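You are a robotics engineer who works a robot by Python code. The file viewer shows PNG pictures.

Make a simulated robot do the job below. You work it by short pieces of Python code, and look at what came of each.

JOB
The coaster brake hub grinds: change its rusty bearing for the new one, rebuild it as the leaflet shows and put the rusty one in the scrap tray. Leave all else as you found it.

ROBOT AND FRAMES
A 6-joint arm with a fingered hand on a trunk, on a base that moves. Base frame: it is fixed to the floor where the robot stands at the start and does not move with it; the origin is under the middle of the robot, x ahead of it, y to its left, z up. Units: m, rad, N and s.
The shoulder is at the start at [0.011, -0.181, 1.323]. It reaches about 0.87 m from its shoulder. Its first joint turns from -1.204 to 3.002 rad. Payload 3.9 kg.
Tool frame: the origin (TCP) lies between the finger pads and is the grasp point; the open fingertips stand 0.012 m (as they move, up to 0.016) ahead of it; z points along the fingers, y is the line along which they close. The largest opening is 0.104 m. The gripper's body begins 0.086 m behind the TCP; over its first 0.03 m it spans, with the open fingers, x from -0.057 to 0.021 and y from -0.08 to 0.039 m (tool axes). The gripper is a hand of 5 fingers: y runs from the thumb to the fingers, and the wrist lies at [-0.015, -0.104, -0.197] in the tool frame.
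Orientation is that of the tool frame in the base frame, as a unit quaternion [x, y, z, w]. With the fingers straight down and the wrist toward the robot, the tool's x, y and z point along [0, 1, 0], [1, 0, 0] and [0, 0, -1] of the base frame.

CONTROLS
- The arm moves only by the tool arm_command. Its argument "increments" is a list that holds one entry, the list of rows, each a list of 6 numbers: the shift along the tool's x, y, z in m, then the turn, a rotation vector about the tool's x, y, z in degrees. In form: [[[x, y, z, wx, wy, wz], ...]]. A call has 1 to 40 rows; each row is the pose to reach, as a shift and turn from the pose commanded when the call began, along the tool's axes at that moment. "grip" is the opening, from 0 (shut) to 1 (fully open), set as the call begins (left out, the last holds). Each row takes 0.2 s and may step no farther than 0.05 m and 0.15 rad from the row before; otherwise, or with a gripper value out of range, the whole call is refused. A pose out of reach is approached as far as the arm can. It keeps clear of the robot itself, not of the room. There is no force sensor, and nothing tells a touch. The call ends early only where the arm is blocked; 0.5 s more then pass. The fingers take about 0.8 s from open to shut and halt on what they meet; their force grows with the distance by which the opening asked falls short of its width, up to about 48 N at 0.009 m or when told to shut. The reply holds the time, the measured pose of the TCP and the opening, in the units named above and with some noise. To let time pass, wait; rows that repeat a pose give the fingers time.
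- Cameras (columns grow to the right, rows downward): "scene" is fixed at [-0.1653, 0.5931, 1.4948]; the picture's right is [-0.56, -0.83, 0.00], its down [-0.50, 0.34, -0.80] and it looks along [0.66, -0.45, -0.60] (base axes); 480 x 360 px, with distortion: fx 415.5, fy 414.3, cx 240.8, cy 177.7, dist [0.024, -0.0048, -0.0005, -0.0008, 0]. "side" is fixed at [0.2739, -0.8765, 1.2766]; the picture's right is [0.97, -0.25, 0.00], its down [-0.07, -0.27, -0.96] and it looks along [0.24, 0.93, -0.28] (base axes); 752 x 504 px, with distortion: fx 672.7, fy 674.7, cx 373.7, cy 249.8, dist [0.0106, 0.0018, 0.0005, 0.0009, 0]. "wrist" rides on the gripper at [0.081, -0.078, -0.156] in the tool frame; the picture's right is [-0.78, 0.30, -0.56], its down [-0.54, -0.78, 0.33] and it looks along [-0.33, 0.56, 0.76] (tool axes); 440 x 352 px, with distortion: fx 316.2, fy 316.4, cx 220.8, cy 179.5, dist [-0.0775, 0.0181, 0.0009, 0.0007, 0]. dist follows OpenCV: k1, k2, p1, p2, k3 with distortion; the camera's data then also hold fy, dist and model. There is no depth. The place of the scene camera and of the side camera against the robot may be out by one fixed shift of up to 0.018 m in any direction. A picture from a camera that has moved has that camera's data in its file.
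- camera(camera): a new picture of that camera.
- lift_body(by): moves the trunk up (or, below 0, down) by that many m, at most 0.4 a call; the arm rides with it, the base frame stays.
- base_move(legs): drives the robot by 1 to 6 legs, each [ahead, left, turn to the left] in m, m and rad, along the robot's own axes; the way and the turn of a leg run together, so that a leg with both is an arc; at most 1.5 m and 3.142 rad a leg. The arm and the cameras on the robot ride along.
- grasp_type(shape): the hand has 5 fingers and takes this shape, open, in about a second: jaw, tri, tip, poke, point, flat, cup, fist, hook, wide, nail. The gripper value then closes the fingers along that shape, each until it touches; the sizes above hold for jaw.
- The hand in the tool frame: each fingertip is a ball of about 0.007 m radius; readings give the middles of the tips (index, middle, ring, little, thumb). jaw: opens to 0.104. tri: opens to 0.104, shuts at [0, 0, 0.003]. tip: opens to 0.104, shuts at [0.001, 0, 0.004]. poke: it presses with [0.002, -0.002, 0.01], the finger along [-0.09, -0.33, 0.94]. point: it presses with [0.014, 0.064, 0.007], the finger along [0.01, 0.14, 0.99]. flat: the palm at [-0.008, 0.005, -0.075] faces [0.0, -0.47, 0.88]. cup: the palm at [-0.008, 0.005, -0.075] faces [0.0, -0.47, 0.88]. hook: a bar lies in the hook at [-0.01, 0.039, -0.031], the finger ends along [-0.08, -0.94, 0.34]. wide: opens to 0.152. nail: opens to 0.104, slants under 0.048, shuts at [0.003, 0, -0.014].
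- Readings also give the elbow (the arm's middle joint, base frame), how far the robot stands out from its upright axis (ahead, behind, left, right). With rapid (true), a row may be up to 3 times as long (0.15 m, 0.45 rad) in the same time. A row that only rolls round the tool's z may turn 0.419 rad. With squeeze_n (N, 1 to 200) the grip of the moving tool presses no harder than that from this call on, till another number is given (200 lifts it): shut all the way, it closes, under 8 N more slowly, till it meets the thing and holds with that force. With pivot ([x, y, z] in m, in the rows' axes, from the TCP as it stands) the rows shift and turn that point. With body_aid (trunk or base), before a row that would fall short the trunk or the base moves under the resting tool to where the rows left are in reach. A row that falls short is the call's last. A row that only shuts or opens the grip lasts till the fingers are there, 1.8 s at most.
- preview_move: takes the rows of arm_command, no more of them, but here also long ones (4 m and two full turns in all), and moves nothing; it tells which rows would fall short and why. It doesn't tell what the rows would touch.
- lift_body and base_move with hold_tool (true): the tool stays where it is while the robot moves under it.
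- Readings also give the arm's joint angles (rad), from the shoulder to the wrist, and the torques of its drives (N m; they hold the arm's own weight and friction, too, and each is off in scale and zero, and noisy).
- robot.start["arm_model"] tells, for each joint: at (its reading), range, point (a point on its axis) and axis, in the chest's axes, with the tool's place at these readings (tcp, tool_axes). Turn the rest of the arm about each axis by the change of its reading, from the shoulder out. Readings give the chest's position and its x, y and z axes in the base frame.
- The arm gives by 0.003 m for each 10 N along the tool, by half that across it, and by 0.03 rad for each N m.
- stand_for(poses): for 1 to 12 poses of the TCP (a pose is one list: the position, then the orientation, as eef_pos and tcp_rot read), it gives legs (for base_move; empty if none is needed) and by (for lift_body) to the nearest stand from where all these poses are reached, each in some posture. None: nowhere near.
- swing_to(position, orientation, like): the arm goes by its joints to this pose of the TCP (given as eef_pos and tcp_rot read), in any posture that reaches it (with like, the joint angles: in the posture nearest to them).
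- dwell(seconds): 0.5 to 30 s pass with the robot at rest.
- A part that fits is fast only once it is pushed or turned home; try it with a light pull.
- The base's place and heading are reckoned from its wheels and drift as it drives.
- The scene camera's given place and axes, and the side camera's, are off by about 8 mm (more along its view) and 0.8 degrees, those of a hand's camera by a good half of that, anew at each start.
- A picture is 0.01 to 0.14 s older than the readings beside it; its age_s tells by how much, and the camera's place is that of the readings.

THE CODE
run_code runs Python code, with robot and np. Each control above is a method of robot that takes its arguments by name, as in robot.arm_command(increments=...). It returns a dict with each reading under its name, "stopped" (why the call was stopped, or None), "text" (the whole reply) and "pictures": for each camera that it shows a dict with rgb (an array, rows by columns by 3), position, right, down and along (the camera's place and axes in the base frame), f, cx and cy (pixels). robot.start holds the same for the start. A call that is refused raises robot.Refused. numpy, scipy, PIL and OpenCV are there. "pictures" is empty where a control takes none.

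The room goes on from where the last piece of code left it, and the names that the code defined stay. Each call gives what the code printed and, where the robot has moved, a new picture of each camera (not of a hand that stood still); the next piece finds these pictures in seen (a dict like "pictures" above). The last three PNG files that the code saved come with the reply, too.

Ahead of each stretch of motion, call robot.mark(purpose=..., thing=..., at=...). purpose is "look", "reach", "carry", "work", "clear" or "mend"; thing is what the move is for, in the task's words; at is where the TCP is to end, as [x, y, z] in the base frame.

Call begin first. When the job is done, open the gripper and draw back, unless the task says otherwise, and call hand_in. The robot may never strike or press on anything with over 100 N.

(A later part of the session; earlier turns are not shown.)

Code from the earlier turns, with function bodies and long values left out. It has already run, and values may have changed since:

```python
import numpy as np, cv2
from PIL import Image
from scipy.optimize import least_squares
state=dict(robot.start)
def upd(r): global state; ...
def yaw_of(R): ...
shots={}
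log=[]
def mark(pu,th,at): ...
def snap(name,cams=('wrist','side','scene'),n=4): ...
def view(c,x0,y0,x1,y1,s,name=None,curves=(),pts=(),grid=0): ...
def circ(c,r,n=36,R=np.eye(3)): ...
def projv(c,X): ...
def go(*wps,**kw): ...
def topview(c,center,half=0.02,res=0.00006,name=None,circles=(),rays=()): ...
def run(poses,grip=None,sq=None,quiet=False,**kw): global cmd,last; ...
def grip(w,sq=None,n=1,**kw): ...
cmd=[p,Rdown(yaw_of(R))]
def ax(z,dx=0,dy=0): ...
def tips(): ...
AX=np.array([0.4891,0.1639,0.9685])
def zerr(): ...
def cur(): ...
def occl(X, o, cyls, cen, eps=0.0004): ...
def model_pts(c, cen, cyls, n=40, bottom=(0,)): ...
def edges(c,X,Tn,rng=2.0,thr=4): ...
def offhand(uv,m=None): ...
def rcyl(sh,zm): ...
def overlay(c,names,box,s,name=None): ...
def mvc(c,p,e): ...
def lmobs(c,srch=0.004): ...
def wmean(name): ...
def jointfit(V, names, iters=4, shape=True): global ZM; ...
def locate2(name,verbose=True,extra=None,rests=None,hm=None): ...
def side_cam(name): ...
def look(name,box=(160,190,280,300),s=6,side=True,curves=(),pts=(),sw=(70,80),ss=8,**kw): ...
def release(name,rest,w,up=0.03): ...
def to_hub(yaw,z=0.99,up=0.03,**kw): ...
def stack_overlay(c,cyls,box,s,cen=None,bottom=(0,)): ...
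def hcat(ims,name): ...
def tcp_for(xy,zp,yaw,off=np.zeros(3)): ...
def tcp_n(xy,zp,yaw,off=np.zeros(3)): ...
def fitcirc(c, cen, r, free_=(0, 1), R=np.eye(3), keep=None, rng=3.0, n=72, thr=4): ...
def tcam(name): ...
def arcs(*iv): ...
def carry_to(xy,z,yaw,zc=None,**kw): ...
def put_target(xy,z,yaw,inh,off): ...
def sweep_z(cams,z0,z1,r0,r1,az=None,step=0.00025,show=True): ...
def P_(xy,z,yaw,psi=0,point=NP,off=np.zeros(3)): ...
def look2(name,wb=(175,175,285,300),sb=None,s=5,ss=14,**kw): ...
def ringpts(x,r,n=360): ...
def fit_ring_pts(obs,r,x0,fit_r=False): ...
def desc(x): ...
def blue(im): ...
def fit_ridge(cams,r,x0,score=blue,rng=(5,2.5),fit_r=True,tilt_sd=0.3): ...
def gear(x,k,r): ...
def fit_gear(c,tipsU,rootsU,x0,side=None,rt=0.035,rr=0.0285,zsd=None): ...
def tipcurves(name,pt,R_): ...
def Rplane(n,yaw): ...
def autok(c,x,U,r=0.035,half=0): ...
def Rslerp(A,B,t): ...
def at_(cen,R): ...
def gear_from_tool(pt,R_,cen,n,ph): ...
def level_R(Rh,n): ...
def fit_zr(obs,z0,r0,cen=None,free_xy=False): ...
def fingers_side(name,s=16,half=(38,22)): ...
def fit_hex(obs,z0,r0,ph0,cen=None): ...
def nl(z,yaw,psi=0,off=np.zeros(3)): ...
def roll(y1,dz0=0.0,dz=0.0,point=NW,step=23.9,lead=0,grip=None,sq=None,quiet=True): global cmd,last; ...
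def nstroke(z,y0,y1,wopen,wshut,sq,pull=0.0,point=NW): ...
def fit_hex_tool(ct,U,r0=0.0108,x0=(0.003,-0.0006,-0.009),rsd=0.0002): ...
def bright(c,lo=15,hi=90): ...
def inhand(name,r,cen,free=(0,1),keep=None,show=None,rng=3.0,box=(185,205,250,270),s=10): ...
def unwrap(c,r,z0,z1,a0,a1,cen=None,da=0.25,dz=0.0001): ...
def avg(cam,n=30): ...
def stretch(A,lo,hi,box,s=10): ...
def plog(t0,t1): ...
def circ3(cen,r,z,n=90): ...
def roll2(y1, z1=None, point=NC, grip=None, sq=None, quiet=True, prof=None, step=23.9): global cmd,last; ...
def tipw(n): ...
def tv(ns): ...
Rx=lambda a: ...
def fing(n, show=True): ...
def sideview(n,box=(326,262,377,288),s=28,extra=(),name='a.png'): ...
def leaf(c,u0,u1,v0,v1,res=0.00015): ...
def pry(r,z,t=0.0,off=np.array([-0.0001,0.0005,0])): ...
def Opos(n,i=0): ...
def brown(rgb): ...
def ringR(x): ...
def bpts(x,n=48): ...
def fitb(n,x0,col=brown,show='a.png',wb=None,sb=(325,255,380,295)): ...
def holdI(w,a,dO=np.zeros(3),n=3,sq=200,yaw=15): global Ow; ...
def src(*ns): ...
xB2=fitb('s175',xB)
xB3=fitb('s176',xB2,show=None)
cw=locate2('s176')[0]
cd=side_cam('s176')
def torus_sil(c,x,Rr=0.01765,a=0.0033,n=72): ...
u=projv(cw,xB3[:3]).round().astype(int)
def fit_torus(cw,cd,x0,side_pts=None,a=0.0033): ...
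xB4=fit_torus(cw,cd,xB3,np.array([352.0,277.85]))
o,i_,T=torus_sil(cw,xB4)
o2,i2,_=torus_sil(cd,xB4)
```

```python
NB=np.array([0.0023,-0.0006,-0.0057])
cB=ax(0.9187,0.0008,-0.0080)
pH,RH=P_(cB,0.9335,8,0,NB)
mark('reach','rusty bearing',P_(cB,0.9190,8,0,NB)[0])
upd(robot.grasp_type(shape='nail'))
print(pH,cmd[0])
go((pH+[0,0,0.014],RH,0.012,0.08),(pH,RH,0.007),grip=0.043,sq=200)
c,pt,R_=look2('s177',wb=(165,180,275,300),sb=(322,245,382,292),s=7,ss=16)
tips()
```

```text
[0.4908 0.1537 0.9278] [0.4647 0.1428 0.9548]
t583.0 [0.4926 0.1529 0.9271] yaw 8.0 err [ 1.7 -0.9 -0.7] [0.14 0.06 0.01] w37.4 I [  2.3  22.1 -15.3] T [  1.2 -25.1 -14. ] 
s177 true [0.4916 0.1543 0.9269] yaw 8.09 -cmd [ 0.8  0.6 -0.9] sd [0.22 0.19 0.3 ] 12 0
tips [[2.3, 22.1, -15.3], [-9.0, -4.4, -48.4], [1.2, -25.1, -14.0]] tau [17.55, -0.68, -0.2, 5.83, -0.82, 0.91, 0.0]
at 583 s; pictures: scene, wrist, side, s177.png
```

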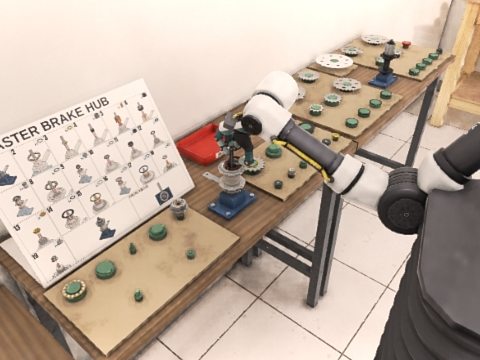

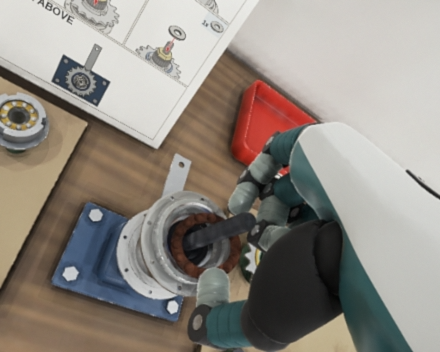

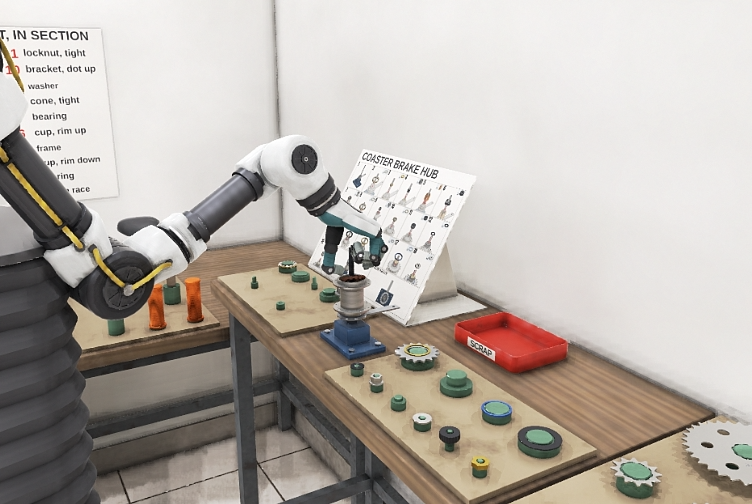

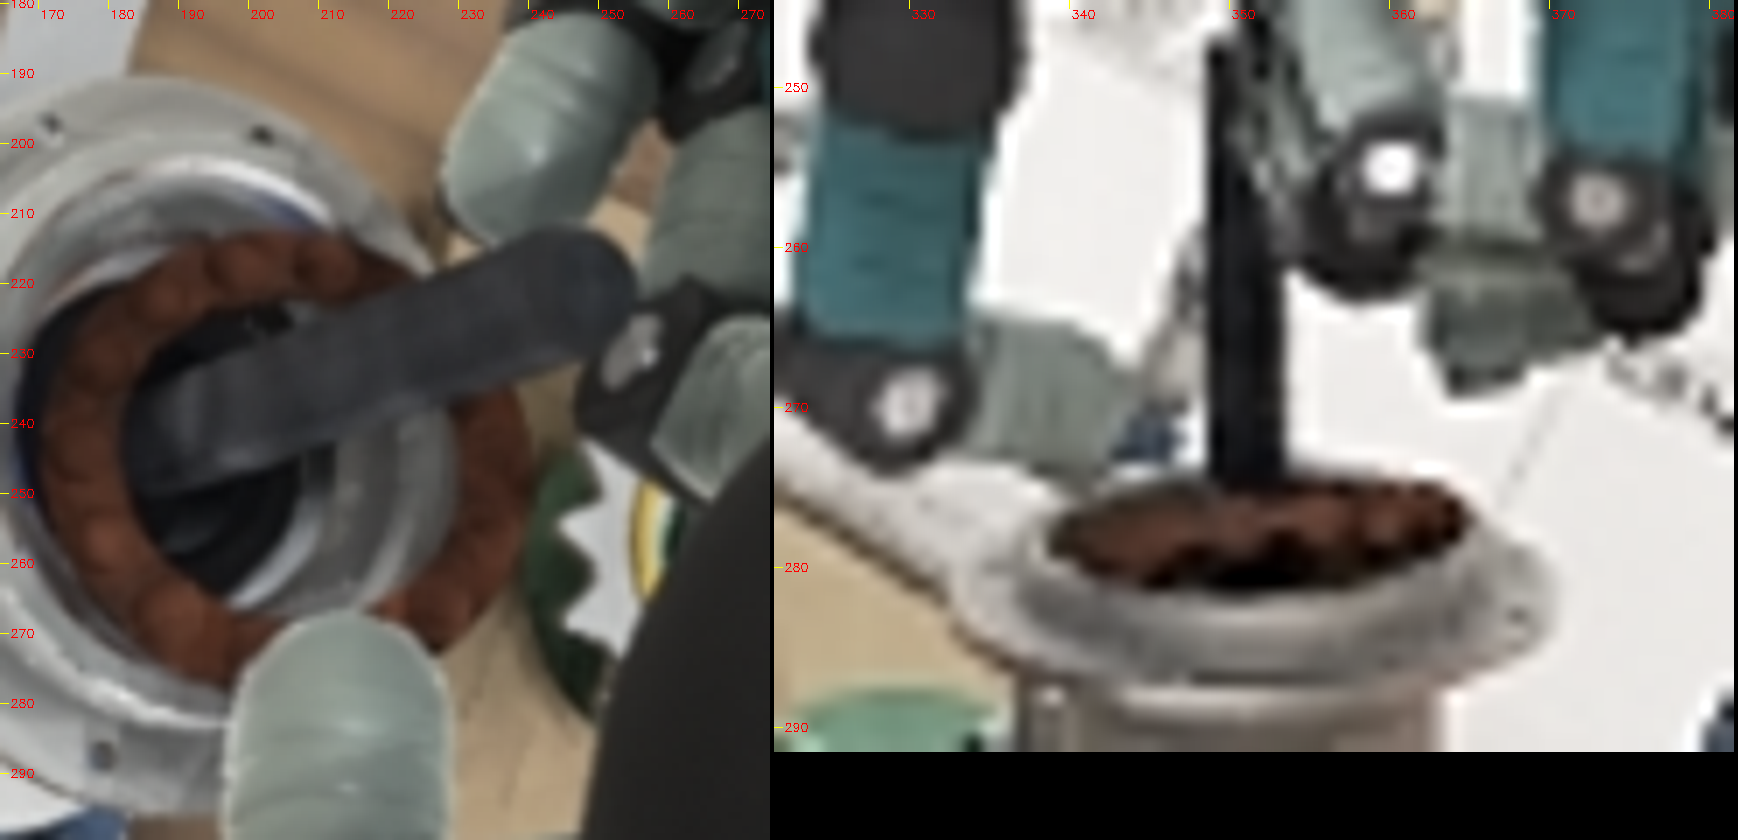

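```python
from scipy.ndimage import map_coordinates
d=snap('s178',('wrist','side'),n=8); cw2,pt,R_=locate2('s178'); cd2=side_cam('s178')
def tor_obs(cw,x,a):
    o,i_,T=torus_sil(cw,x,a=a); X=np.vstack([o,i_])
    m=cv2.GaussianBlur(brown(cw['rgb']).astype(np.float32),(0,0),0.6)
    uv=projv(cw,X); cenuv=np.vstack([(projv(cw,o)+projv(cw,i_))/2]*2); nr=uv-cenuv; nr/=np.linalg.norm(nr,axis=1)[:,None]
    s=np.linspace(-4,3,36); pr=np.array([map_coordinates(m,(uv+nr*k).T[::-1],order=1) for k in s]).T
    g=-np.gradient(pr,axis=1); k=g.argmax(1); w=(pr[:,:6].mean(1)>0.25)&(g.max(1)>0.03)
    return uv+nr*s[k][:,None],nr,w
def fit_torus2(cws,cd,x0,side_pts=None,a=0.003):
    x=np.array(x0,float)
    for it in range(5):
        O_=[tor_obs(c,x,a) for c in cws]
        def f(y):
            r=[]
            for c,(U,nr,w) in zip(cws,O_):
                o,i_,_=torus_sil(c,y[:5],a=y[5],Rr=y[6]); r.append(((projv(c,np.vstack([o,i_]))-U)*nr).sum(1)*w/0.6)
            if side_pts is not None: r.append((projv(cd,y[:3])-side_pts)/0.15)
            r.append([(y[6]-0.01765)/0.0002])
            return np.concatenate([np.ravel(k) for k in r])
        so=least_squares(f,np.r_[x,a,0.01765],loss='cauchy',x_scale=[1e-3]*3+[.03,.03,1e-3,1e-3]); x=so.x[:5]; a=so.x[5]
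    nrm=ringR(x)[:,2]
    print('centre-ax',((x[:3]-ax(0.9187))*1e3).round(1),'tilt %.1f'%np.degrees(np.arccos(nrm[2])),'high az %.0f'%np.degrees(np.arctan2(-nrm[1],-nrm[0])),'a %.1f R %.1f'%(a*1e3,so.x[6]*1e3),'side',projv(cd,x[:3]).round(2))
    return x
xa=fit_torus2([cw2],cd2,xB3); xa=fit_torus2([cw,cw2],cd2,xB3); xB5=fit_torus2([cw,cw2],cd2,xB3,np.array([352.0,277.85]))
o,i_,T=torus_sil(cw2,xB5); o2,i2,_=torus_sil(cd2,xB5)
hcat([view(bright(cw2,10,170),160,200,250,290,9,curves=[(o,(0,255,0)),(i_,(0,255,0))]),
 view(cd2,332,265,372,292,20,curves=[(o2,(0,255,0)),(i2,(0,255,0))])],'a.png')
print('ring in tool',(R_.T@(xB5[:3]-pt)*1e3).round(1))
r=robot.camera(camera='wrist'); print(r['gripper_width'],np.array(r['fingertips'])[[0,4]]*1e3) if 'gripper_width' in r else print(r.keys())
```

```text
s178 true [0.4916 0.1543 0.9269] yaw 8.09 -cmd [ 0.8  0.6 -0.9] sd [0.22 0.19 0.3 ] 12 0
centre-ax [ 1.2 -7.   1.5] tilt 25.2 high az -86 a 2.7 R 17.7 side [352.7  278.47]
centre-ax [ 1.3 -6.9  1.6] tilt 25.6 high az -86 a 2.6 R 17.7 side [352.76 278.37]
centre-ax [ 1.  -6.8  2.1] tilt 24.9 high az -87 a 2.6 R 17.6 side [352.55 278.07]
ring in tool [ 3.  -1.1  6.2]
dict_keys(['stopped', 'text', 'taken', 'pictures'])
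at 583 s; pictures: a.png
```

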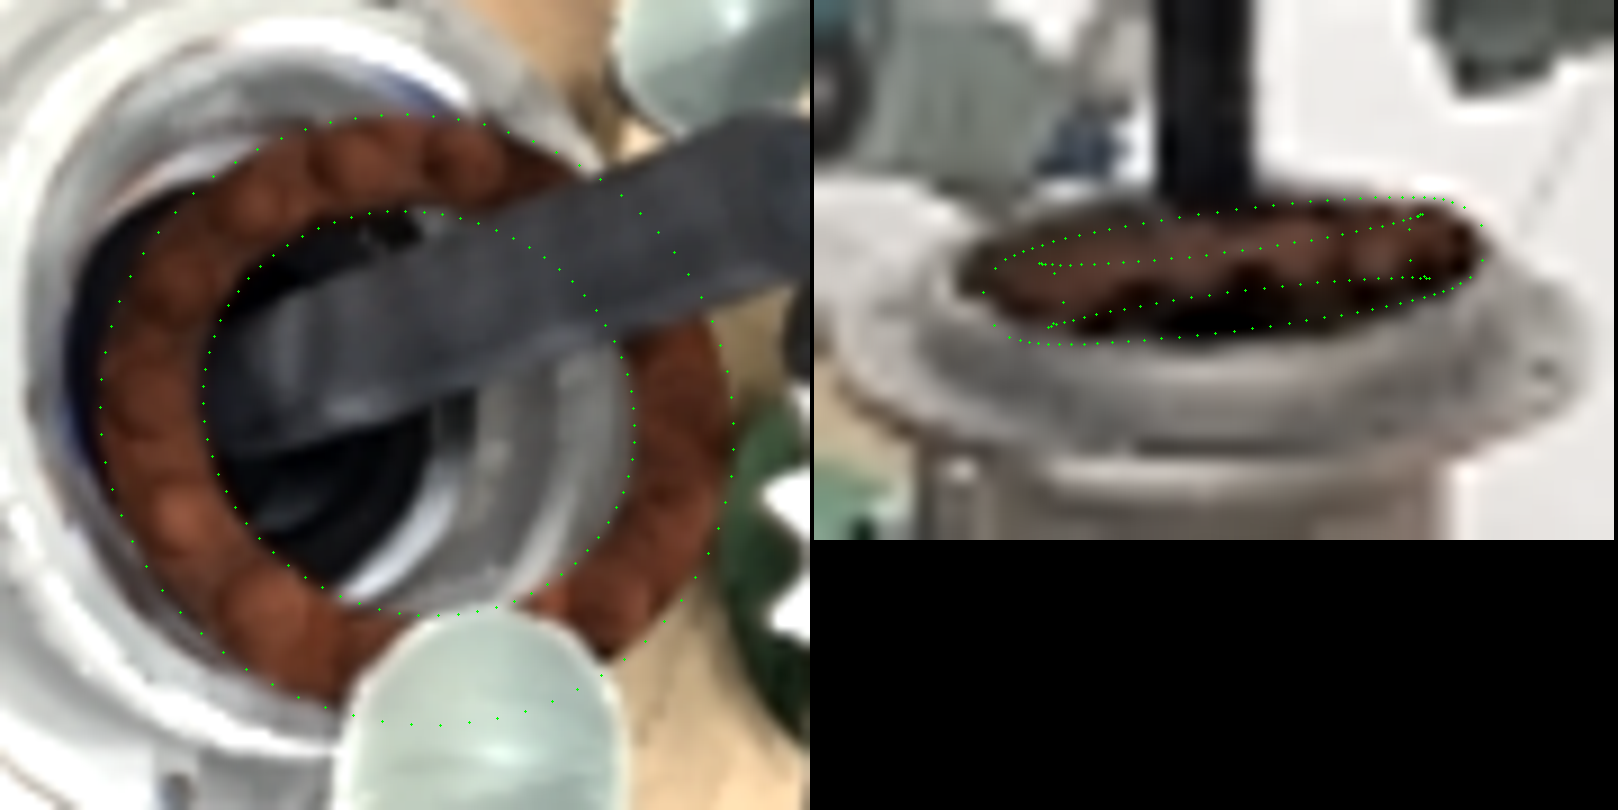

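```python
off=pt-cmd[0]
cB=xB5[:3]+R_@np.array([-0.0014,0,0]); cB[:2]+=[0.0001,-0.0001]
p1,R1=P_(cB,0.9268,8,0,NB,off)
go((p1,R1,0.003),grip=0.044,sq=200)
c,pt,R_=look2('s179',wb=(165,180,275,300),sb=(322,250,382,292),s=7,ss=16); tips()
print('ring in tool',(R_.T@(xB5[:3]-pt)*1e3).round(1))
```

```text
t584.0 [0.4915 0.1536 0.9215] yaw 8.0 err [ 1.   0.8 -0.4] [ 0.16 -0.09 -0.03] w43.2 I [  0.5  29.5 -12.3] T [  1.9 -30.7 -14.6] 
s179 true [0.4908 0.1538 0.9211] yaw 8.08 -cmd [ 0.2  0.9 -0.8] sd [0.21 0.16 0.26] 11 0
tips [[0.5, 29.5, -12.3], [-9.7, -4.4, -47.6], [1.9, -30.7, -14.6]] tau [16.83, -1.28, -0.16, 5.87, -0.87, 0.93, 0.01]
ring in tool [ 3.4 -0.2  0.3]
at 584 s; pictures: scene, wrist, side, s179.png
```

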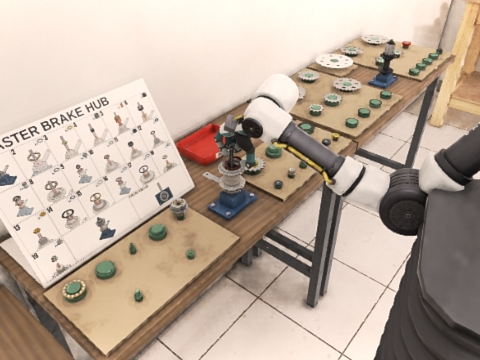

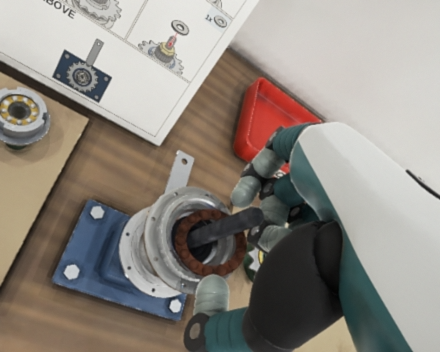

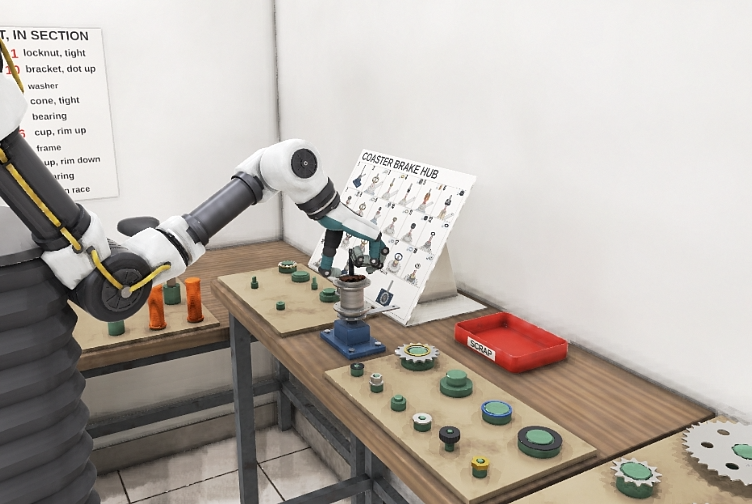

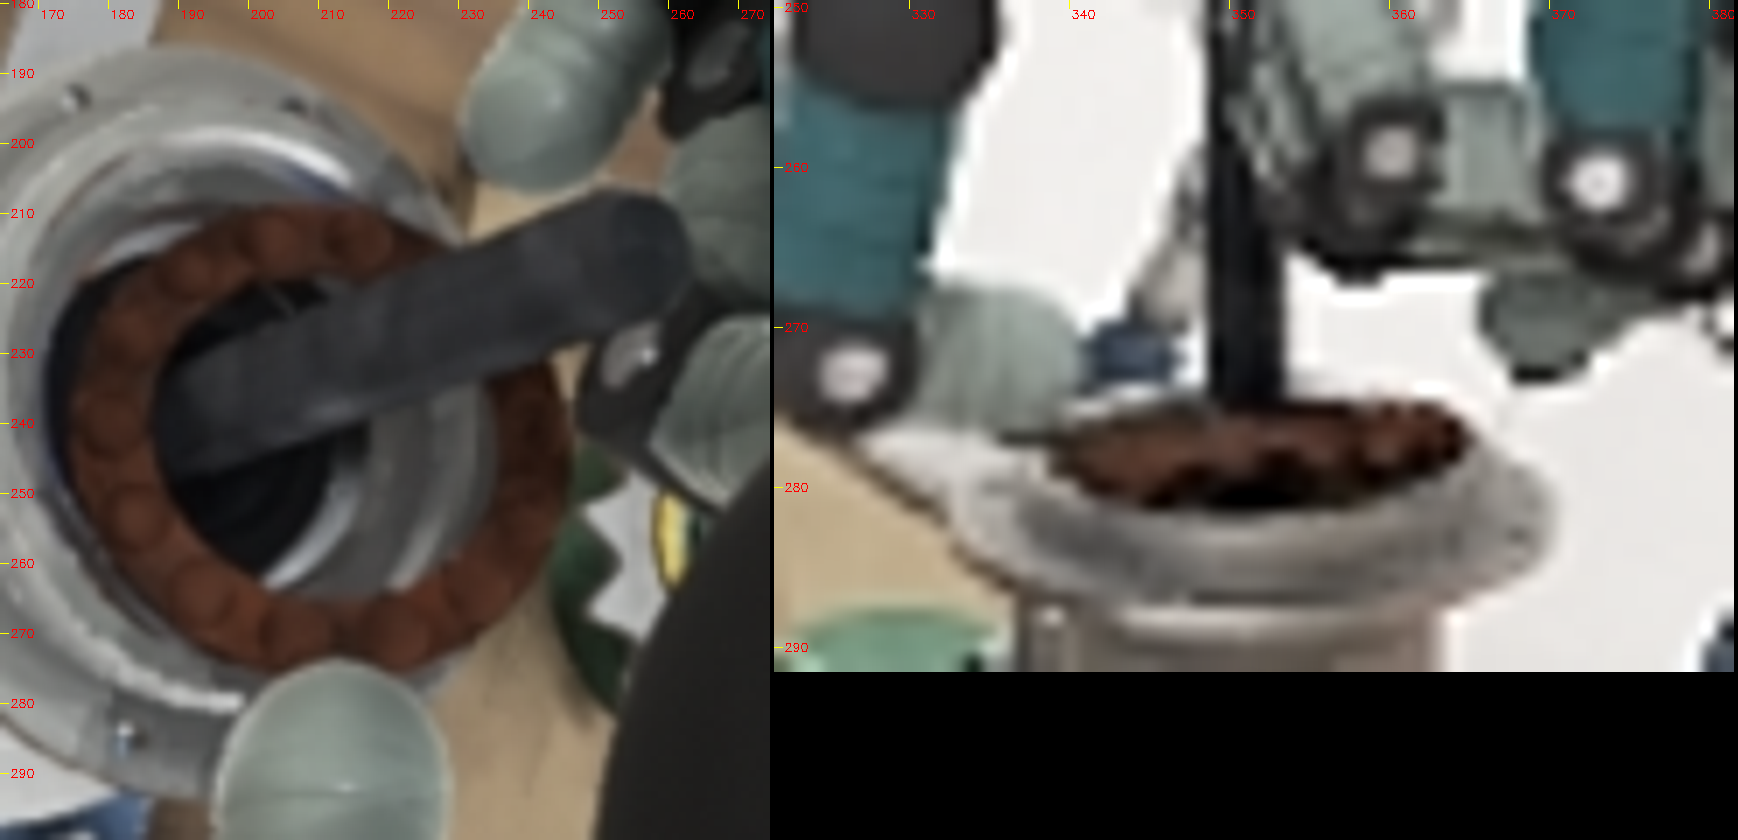

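```python
off=pt-cmd[0]
cB=xB5[:3]+R_@np.array([-0.0021,0,0]); cB[:2]+=[0.0001,-0.0001]
p1,R1=P_(cB,0.9192,8,0,NB,off)
run([(cmd[0]+(p1-cmd[0])*f,R1) for f in (0.45,0.8,1.0)],grip=0.0408,sq=200)
c,pt,R_=look2('s180',wb=(165,180,275,300),sb=(322,250,382,292),s=7,ss=16); tips()
print('ring in tool',(R_.T@(xB5[:3]-pt)*1e3).round(1))
```

```text
t585.1 [0.4902 0.1518 0.9145] yaw 8.0 err [-0.9 -0.1  0.2] [0.11 0.12 0.04] w41.2 I [  1.3  27.7 -14.3] T [  2.2 -29.3 -15. ] 
s180 true [0.4914 0.1529 0.9141] yaw 8.09 -cmd [ 0.2  1.  -0.2] sd [0.24 0.17 0.33] 10 0
tips [[1.3, 27.7, -14.3], [-9.7, -4.4, -47.6], [2.2, -29.3, -15.0]] tau [17.51, -0.38, -0.03, 5.45, -0.83, 0.96, 0.04]
ring in tool [ 4.4 -0.7 -6.7]
at 585 s; pictures: scene, wrist, side, s180.png
```

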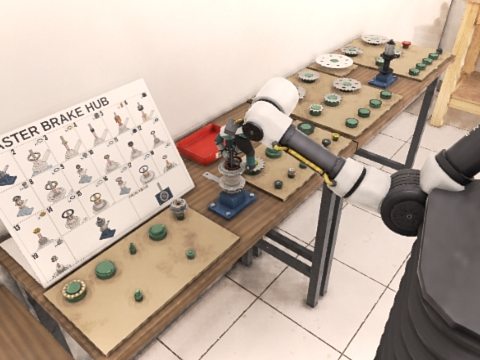

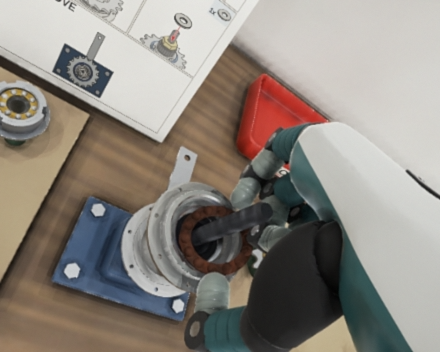

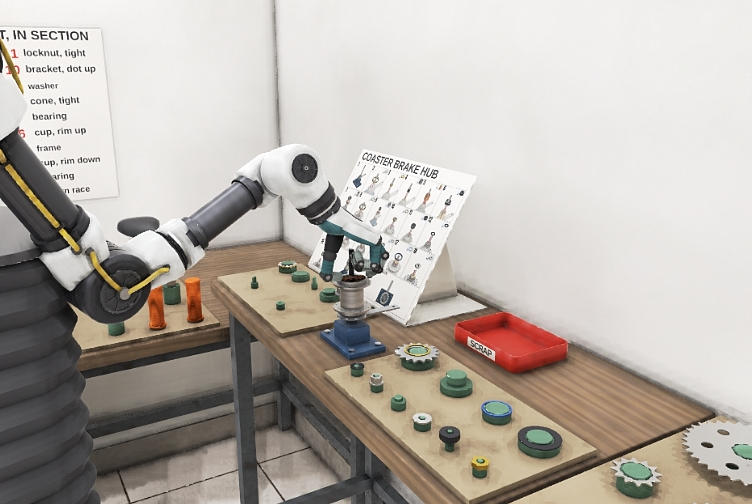

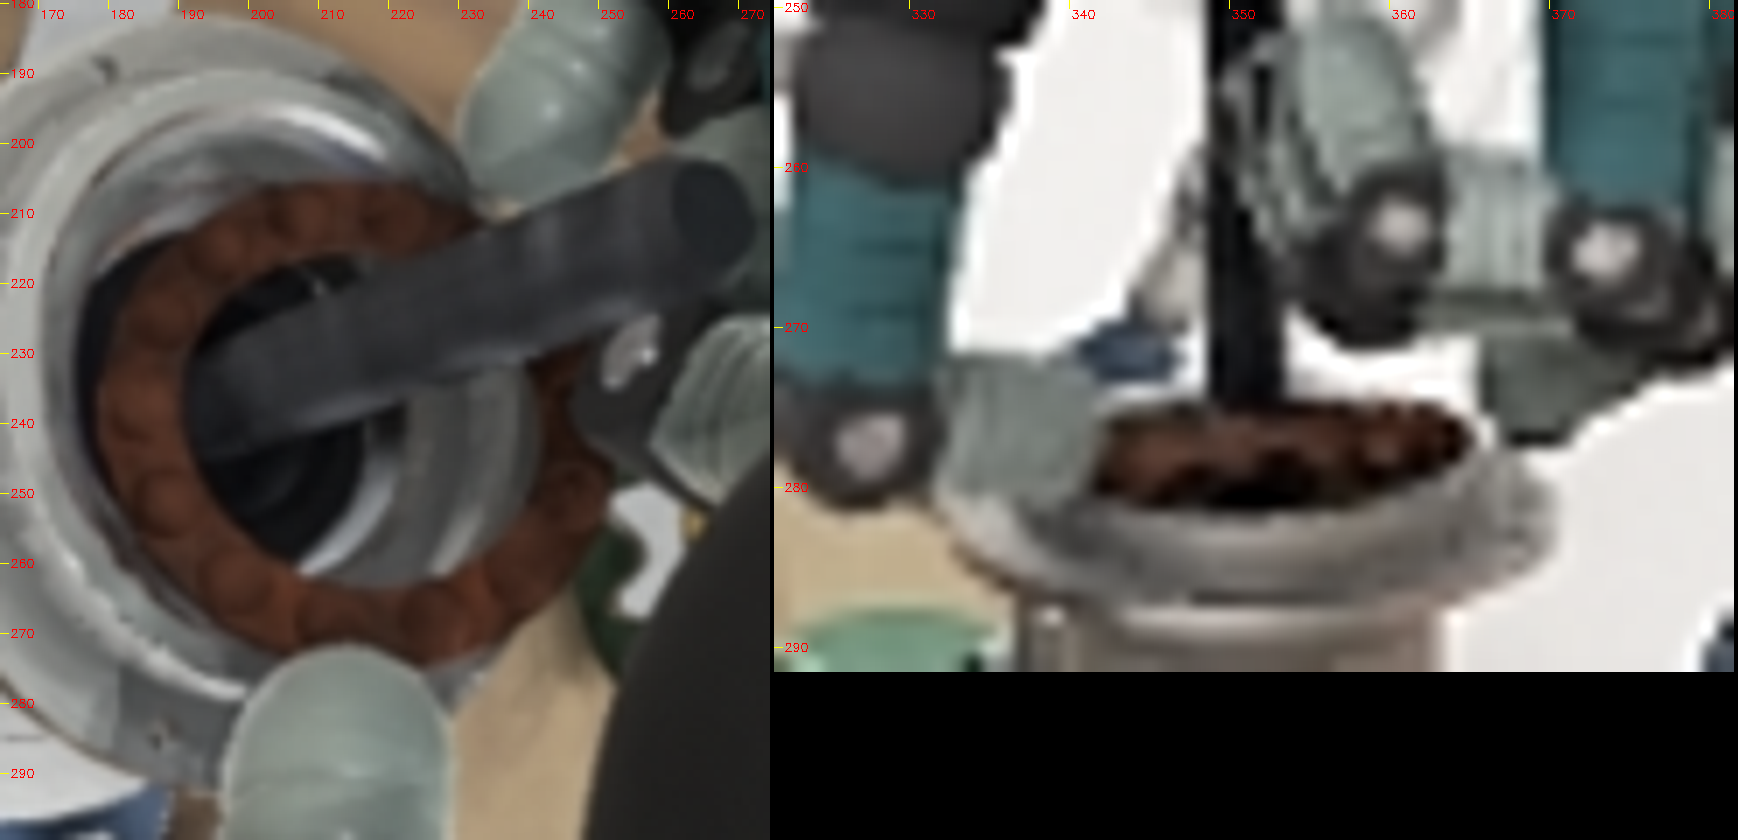

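```python
run([(cmd[0]+[0.0002,0,-0.0018],cmd[1])])
grip(0.028,6)
c,pt,R_=look2('s181',wb=(165,180,275,300),sb=(322,250,382,292),s=7,ss=16); tips()
xB6=fit_torus2([c],side_cam('s181'),xB5)
print('ring in tool',(R_.T@(xB6[:3]-pt)*1e3).round(1))
```

```text
t585.6 [0.4919 0.1515 0.9129] yaw 8.1 err [ 0.5 -0.4  0.4] [ 0.15 -0.01  0.08] w41.5 I [  1.3  27.7 -14.3] T [  2.2 -29.3 -15. ] 
t586.8 [0.492  0.1512 0.9134] yaw 8.0 err [ 0.7 -0.7  0.8] [ 0.15 -0.03  0.05] w36.5 I [  1.8  25.5 -12.7] T [  2.  -27.1 -15.2] 
s181 true [0.4917 0.152  0.9127] yaw 8.11 -cmd [0.3 0.1 0.1] sd [0.21 0.16 0.28] 10 0
tips [[1.8, 25.5, -12.7], [-8.6, -4.9, -52.2], [2.0, -27.1, -15.2]] tau [16.02, -1.14, -0.12, 5.53, -0.64, 0.7, 0.01]
centre-ax [ 1.  -5.6  0.8] tilt 20.8 high az -74 a 2.7 R 17.6 side [352.38 278.63]
ring in tool [ 6.4 -0.7 -6.8]
at 587 s; pictures: scene, wrist, side, s181.png
```

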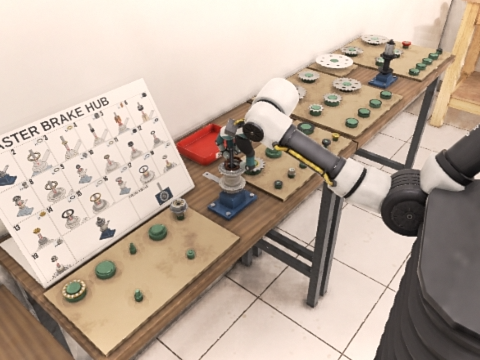

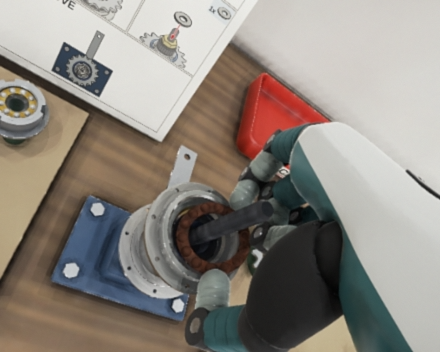

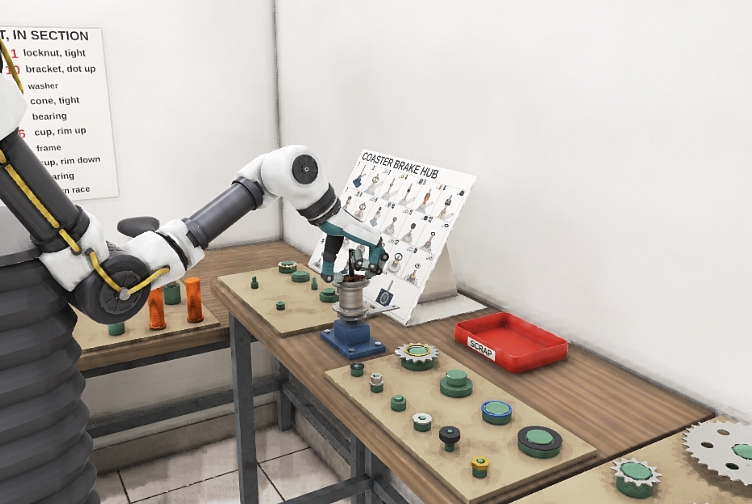

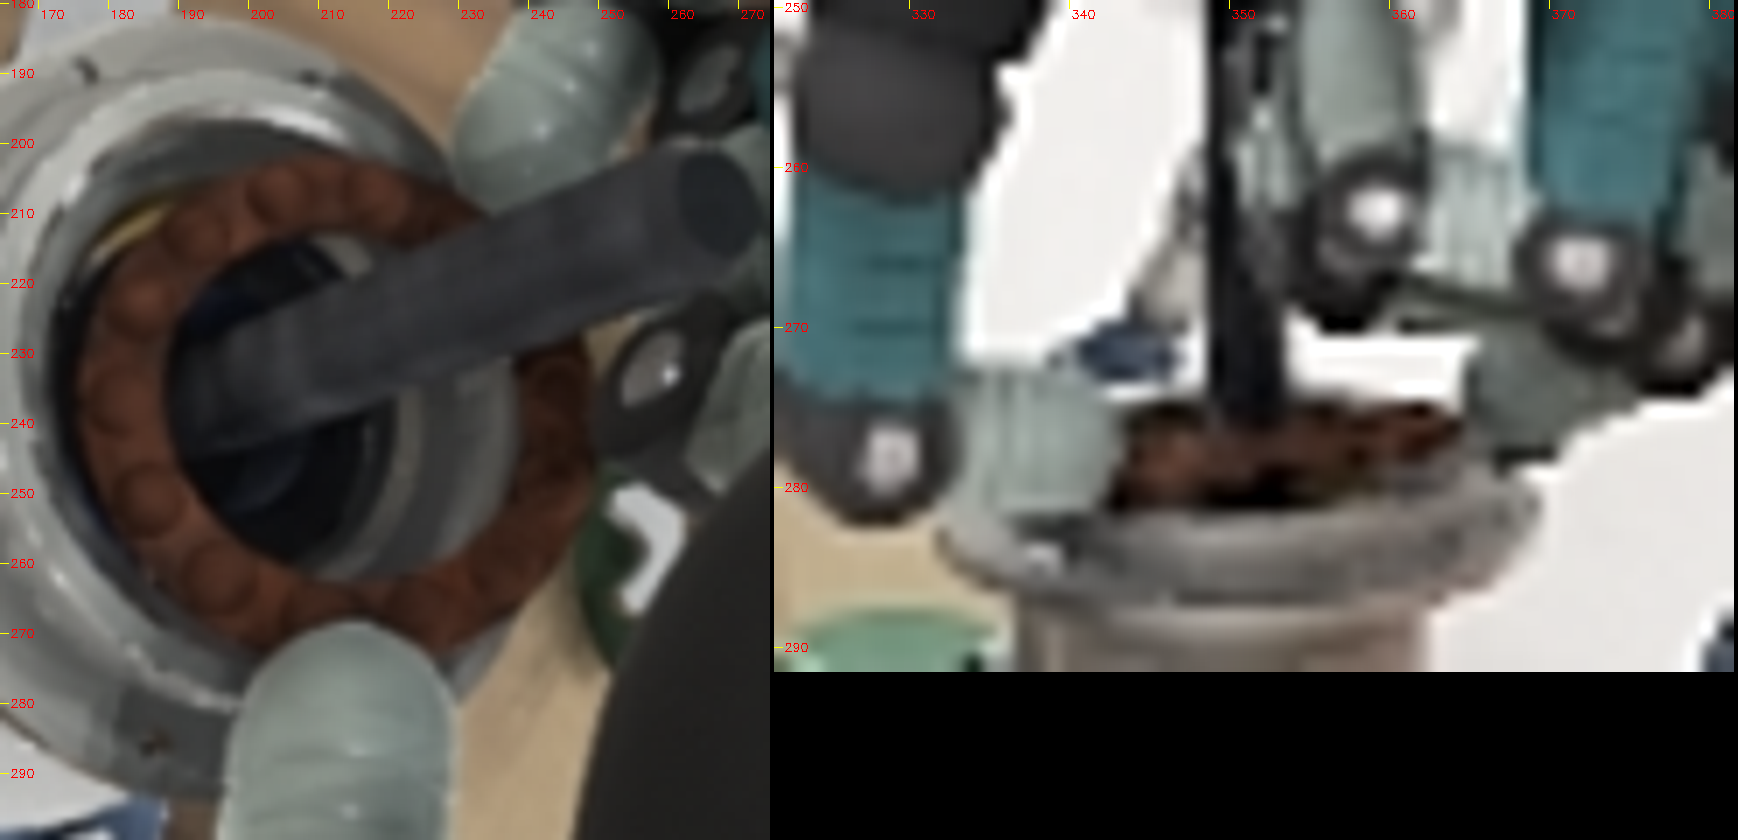

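```python
d=snap('s182',('wrist','side'),n=8); c2,pt,R_=locate2('s182')
cur_=[(circ(ax(0.9187),0.0252,72),(255,0,0)),(circ(ax(0.9129),0.0315,72),(255,0,0))]
a=view(side_cam('s178'),322,262,382,335,11,curves=cur_); b=view(side_cam('s182'),322,262,382,335,11,curves=cur_)
hcat([a,b],'a.png')
hcat([view(bright(locate2('s180',verbose=False)[0],10,190),120,170,270,320,5,curves=cur_),view(bright(c2,10,190),120,170,270,320,5,curves=cur_)],'b.png')
xB6=fit_torus2([c2],side_cam('s182'),xB6); print('ring in tool',(R_.T@(xB6[:3]-pt)*1e3).round(1))
```

```text
s182 true [0.4917 0.152  0.9127] yaw 8.10 -cmd [0.3 0.1 0.1] sd [0.21 0.16 0.28] 10 0
centre-ax [ 0.1 -4.8  2.4] tilt 20.9 high az -81 a 2.6 R 17.7 side [351.74 277.56]
ring in tool [ 7.4 -1.5 -8.4]
at 587 s; pictures: a.png, b.png
```

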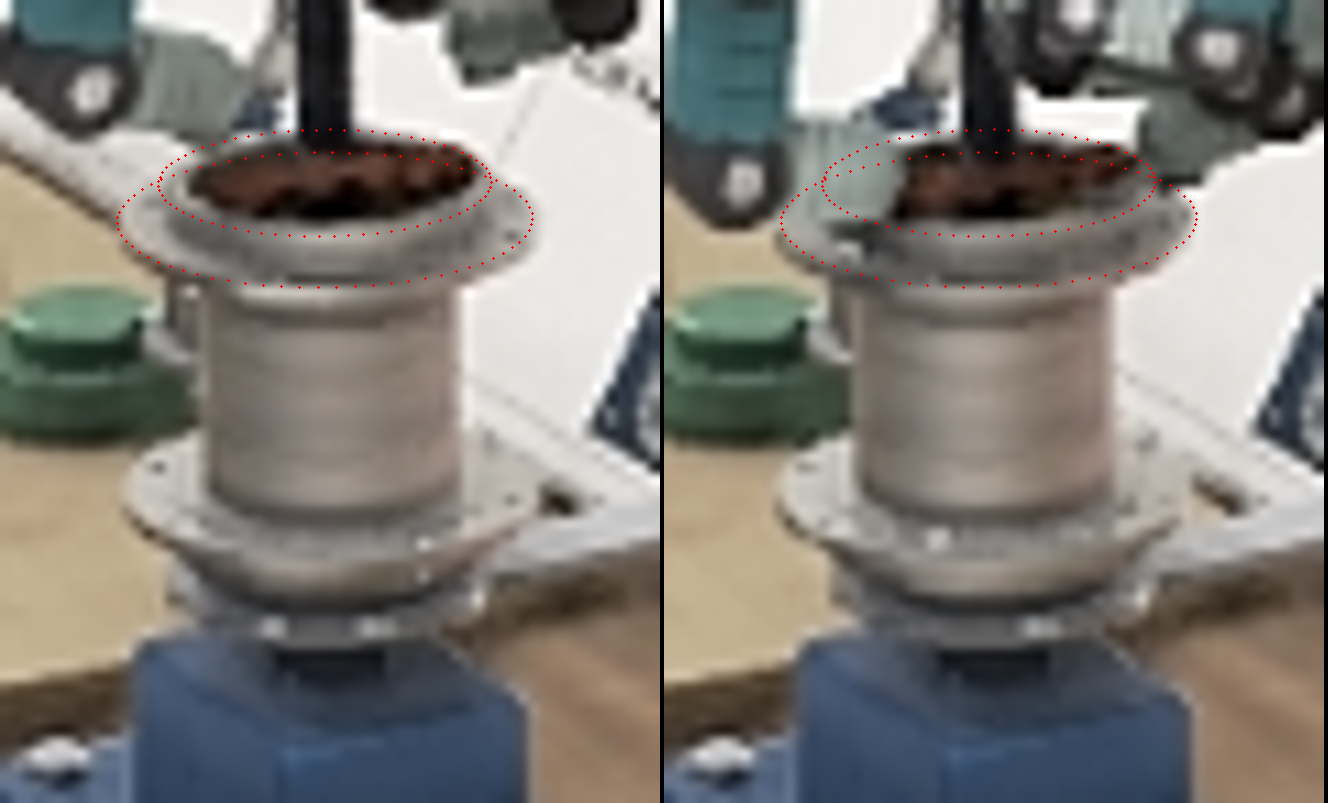

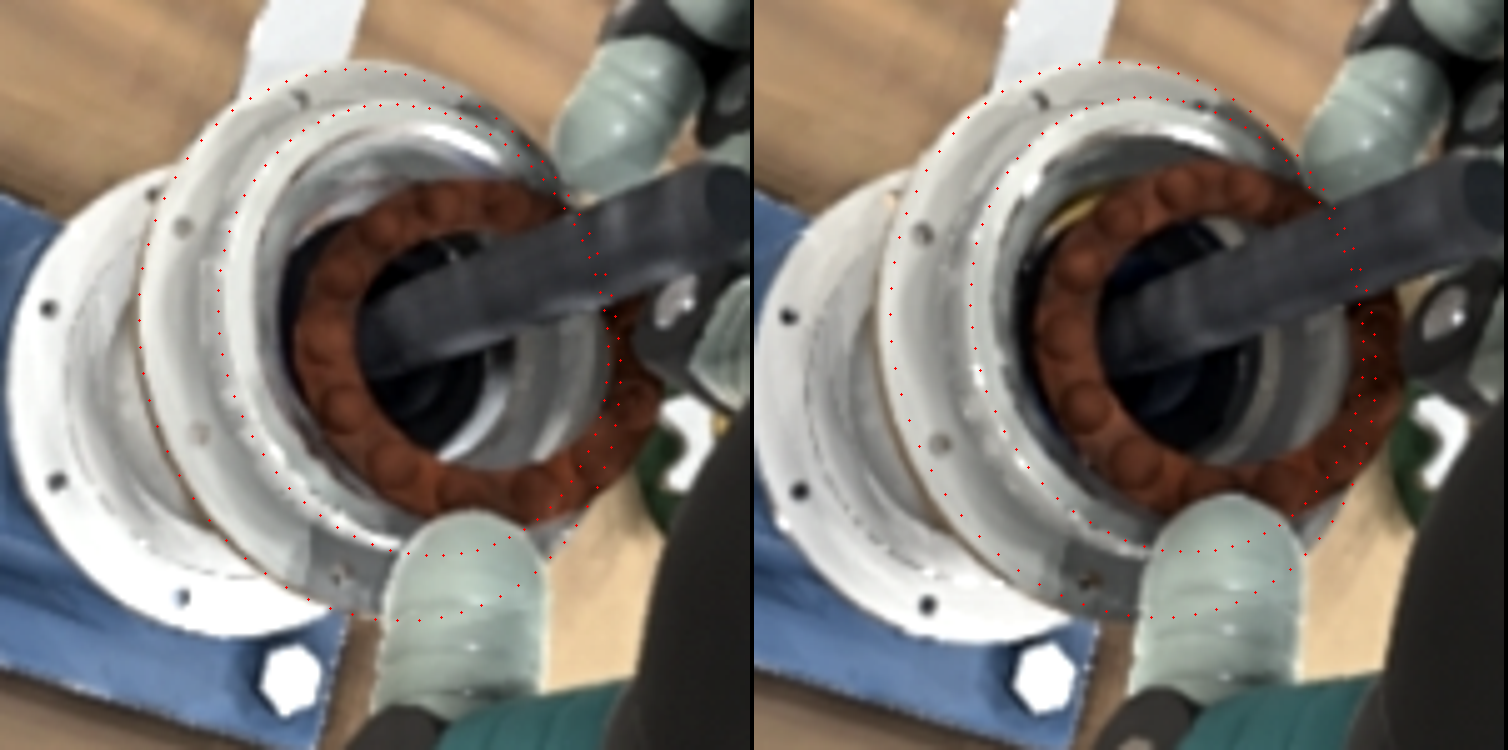

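```python
p0=cmd[0].copy()
mark('carry','rusty bearing',[0.70,0.085,0.83])
run([(p0+[0,0,z],cmd[1]) for z in (0.002,0.005,0.009,0.014)])
c,pt,R_=look2('s183',wb=(165,180,275,300),sb=(322,245,382,292),s=7,ss=16); tips()
x0=xB6.copy(); x0[2]+=0.013
xB7=fit_torus2([c],side_cam('s183'),x0); print('ring in tool',(R_.T@(xB7[:3]-pt)*1e3).round(1))
```

```text
t588.1 [0.4925 0.1519 0.9254] yaw 8.0 err [ 1.1  0.  -1.1] [0.15 0.07 0.03] w34.4 I [  1.7  24.3 -12.7] T [  2.6 -25.6 -14.6] 
s183 true [0.4914 0.1528 0.9262] yaw 8.09 -cmd [ 0.1  0.9 -0.3] sd [0.22 0.18 0.26] 12 0
tips [[1.7, 24.3, -12.7], [-9.1, -3.8, -55.4], [2.6, -25.6, -14.6]] tau [16.63, -0.29, -0.13, 5.89, -0.77, 0.8, -0.01]
centre-ax [ 0.5 -2.9 13.6] tilt 21.3 high az -86 a 2.5 R 17.6 side [351.69 270.78]
ring in tool [ 8.4 -0.7 -6.1]
at 588 s; pictures: scene, wrist, side, s183.png
```

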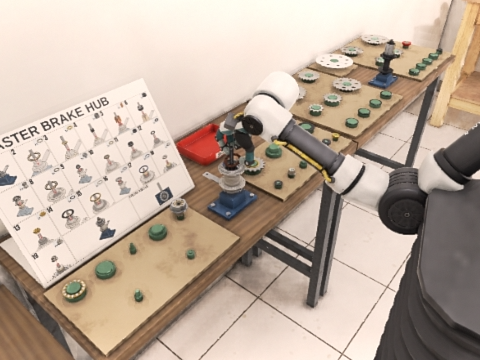

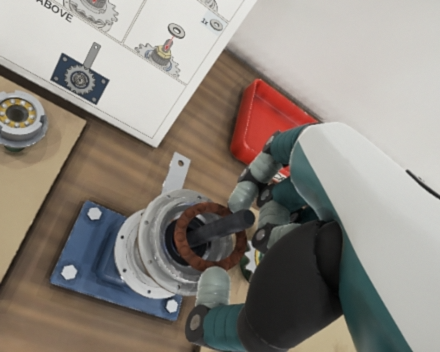

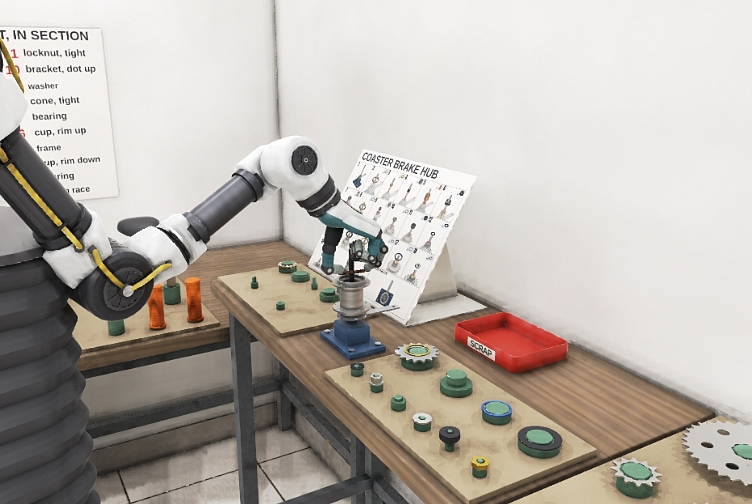

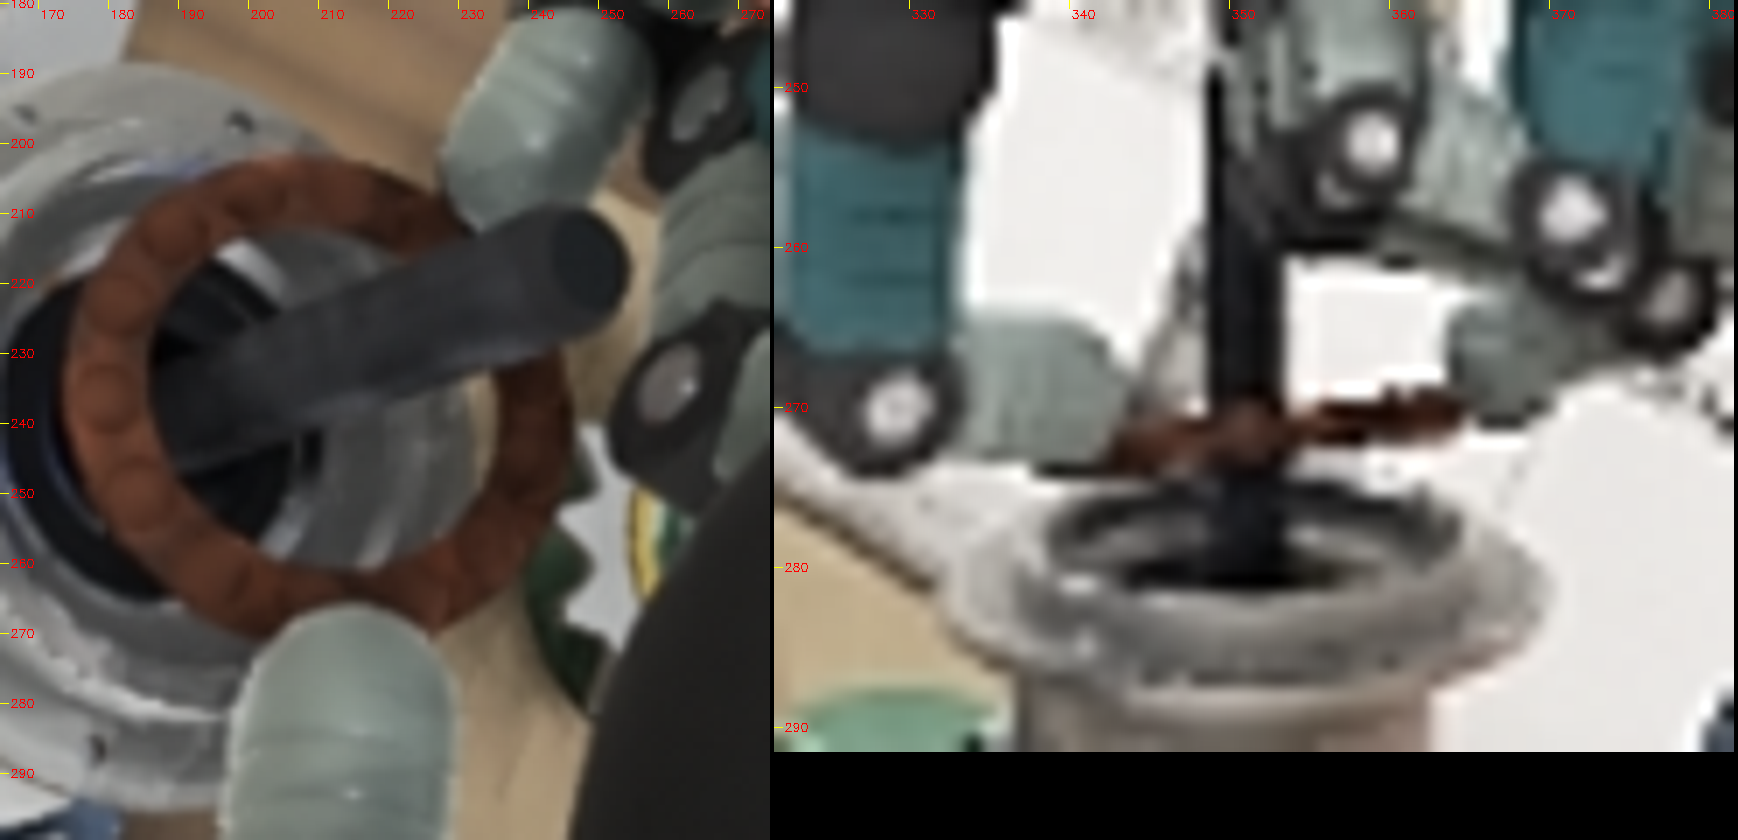

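```python
d=snap('s184',('wrist','side'),n=4); c2,pt,R_=locate2('s184')
xB8=fit_torus2([c2],side_cam('s184'),xB7); print('ring in tool',(R_.T@(xB8[:3]-pt)*1e3).round(1))
A=shots['s183']['wrist']['rgb'].astype(int); B=shots['s184']['wrist']['rgb'].astype(int)
hcat([view(c,165,180,275,300,6),view(c2,165,180,275,300,6)],'a.png')
print(state['text'][-900:])
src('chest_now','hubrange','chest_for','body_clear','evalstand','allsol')
```

```text
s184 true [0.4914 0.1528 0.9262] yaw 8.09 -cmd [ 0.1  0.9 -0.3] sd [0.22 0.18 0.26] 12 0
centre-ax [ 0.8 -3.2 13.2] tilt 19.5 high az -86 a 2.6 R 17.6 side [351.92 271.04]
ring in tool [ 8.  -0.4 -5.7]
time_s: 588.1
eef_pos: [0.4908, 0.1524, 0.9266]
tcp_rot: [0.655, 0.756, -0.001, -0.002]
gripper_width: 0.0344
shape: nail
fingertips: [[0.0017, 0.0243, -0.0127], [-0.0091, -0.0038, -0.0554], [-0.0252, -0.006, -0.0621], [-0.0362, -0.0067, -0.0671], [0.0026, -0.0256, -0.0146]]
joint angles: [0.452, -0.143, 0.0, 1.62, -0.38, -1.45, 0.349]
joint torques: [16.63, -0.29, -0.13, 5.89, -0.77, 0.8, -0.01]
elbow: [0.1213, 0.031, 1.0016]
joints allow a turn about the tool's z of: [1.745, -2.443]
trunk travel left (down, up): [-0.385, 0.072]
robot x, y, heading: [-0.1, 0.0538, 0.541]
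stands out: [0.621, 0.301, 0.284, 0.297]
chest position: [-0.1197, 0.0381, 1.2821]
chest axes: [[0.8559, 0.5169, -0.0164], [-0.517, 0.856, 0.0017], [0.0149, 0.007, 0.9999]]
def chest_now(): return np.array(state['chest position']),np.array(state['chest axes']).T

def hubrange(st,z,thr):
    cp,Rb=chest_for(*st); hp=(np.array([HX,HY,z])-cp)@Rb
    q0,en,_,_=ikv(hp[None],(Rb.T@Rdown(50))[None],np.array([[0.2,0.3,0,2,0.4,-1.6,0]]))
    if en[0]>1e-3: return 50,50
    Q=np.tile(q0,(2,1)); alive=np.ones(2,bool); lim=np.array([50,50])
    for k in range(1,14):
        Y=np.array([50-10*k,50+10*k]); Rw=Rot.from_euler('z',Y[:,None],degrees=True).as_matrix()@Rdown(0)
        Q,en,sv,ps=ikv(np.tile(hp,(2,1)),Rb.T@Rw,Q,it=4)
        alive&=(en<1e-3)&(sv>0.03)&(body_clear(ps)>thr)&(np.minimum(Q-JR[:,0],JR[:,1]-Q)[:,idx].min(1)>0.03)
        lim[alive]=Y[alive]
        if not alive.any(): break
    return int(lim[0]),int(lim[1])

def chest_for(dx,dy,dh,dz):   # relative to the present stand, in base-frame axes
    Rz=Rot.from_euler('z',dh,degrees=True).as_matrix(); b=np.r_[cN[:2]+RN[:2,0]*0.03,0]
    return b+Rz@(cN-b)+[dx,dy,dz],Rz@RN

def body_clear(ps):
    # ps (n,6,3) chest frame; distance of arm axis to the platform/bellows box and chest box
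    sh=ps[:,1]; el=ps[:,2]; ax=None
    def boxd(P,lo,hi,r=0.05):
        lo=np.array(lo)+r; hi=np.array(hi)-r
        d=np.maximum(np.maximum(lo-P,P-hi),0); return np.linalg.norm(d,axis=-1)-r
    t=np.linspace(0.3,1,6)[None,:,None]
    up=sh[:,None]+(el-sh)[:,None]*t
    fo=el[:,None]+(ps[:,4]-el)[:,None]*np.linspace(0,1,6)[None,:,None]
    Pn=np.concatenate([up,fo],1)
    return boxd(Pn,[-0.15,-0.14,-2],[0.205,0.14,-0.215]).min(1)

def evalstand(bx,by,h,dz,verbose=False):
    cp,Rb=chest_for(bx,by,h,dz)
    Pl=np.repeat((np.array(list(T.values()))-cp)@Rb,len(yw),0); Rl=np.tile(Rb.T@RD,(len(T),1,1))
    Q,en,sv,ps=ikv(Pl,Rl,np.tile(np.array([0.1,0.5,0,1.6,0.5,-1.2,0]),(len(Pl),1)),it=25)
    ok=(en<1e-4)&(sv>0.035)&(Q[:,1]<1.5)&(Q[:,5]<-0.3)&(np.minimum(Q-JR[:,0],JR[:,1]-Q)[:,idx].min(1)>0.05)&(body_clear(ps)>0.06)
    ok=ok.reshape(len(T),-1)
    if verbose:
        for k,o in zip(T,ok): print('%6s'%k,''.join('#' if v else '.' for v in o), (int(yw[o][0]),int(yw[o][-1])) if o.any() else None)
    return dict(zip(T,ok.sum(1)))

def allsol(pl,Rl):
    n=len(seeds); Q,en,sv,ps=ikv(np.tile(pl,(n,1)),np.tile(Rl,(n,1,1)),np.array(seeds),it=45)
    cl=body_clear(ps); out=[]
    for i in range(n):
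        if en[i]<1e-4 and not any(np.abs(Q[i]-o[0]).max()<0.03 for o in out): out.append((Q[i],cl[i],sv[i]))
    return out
at 588 s; pictures: a.png
```

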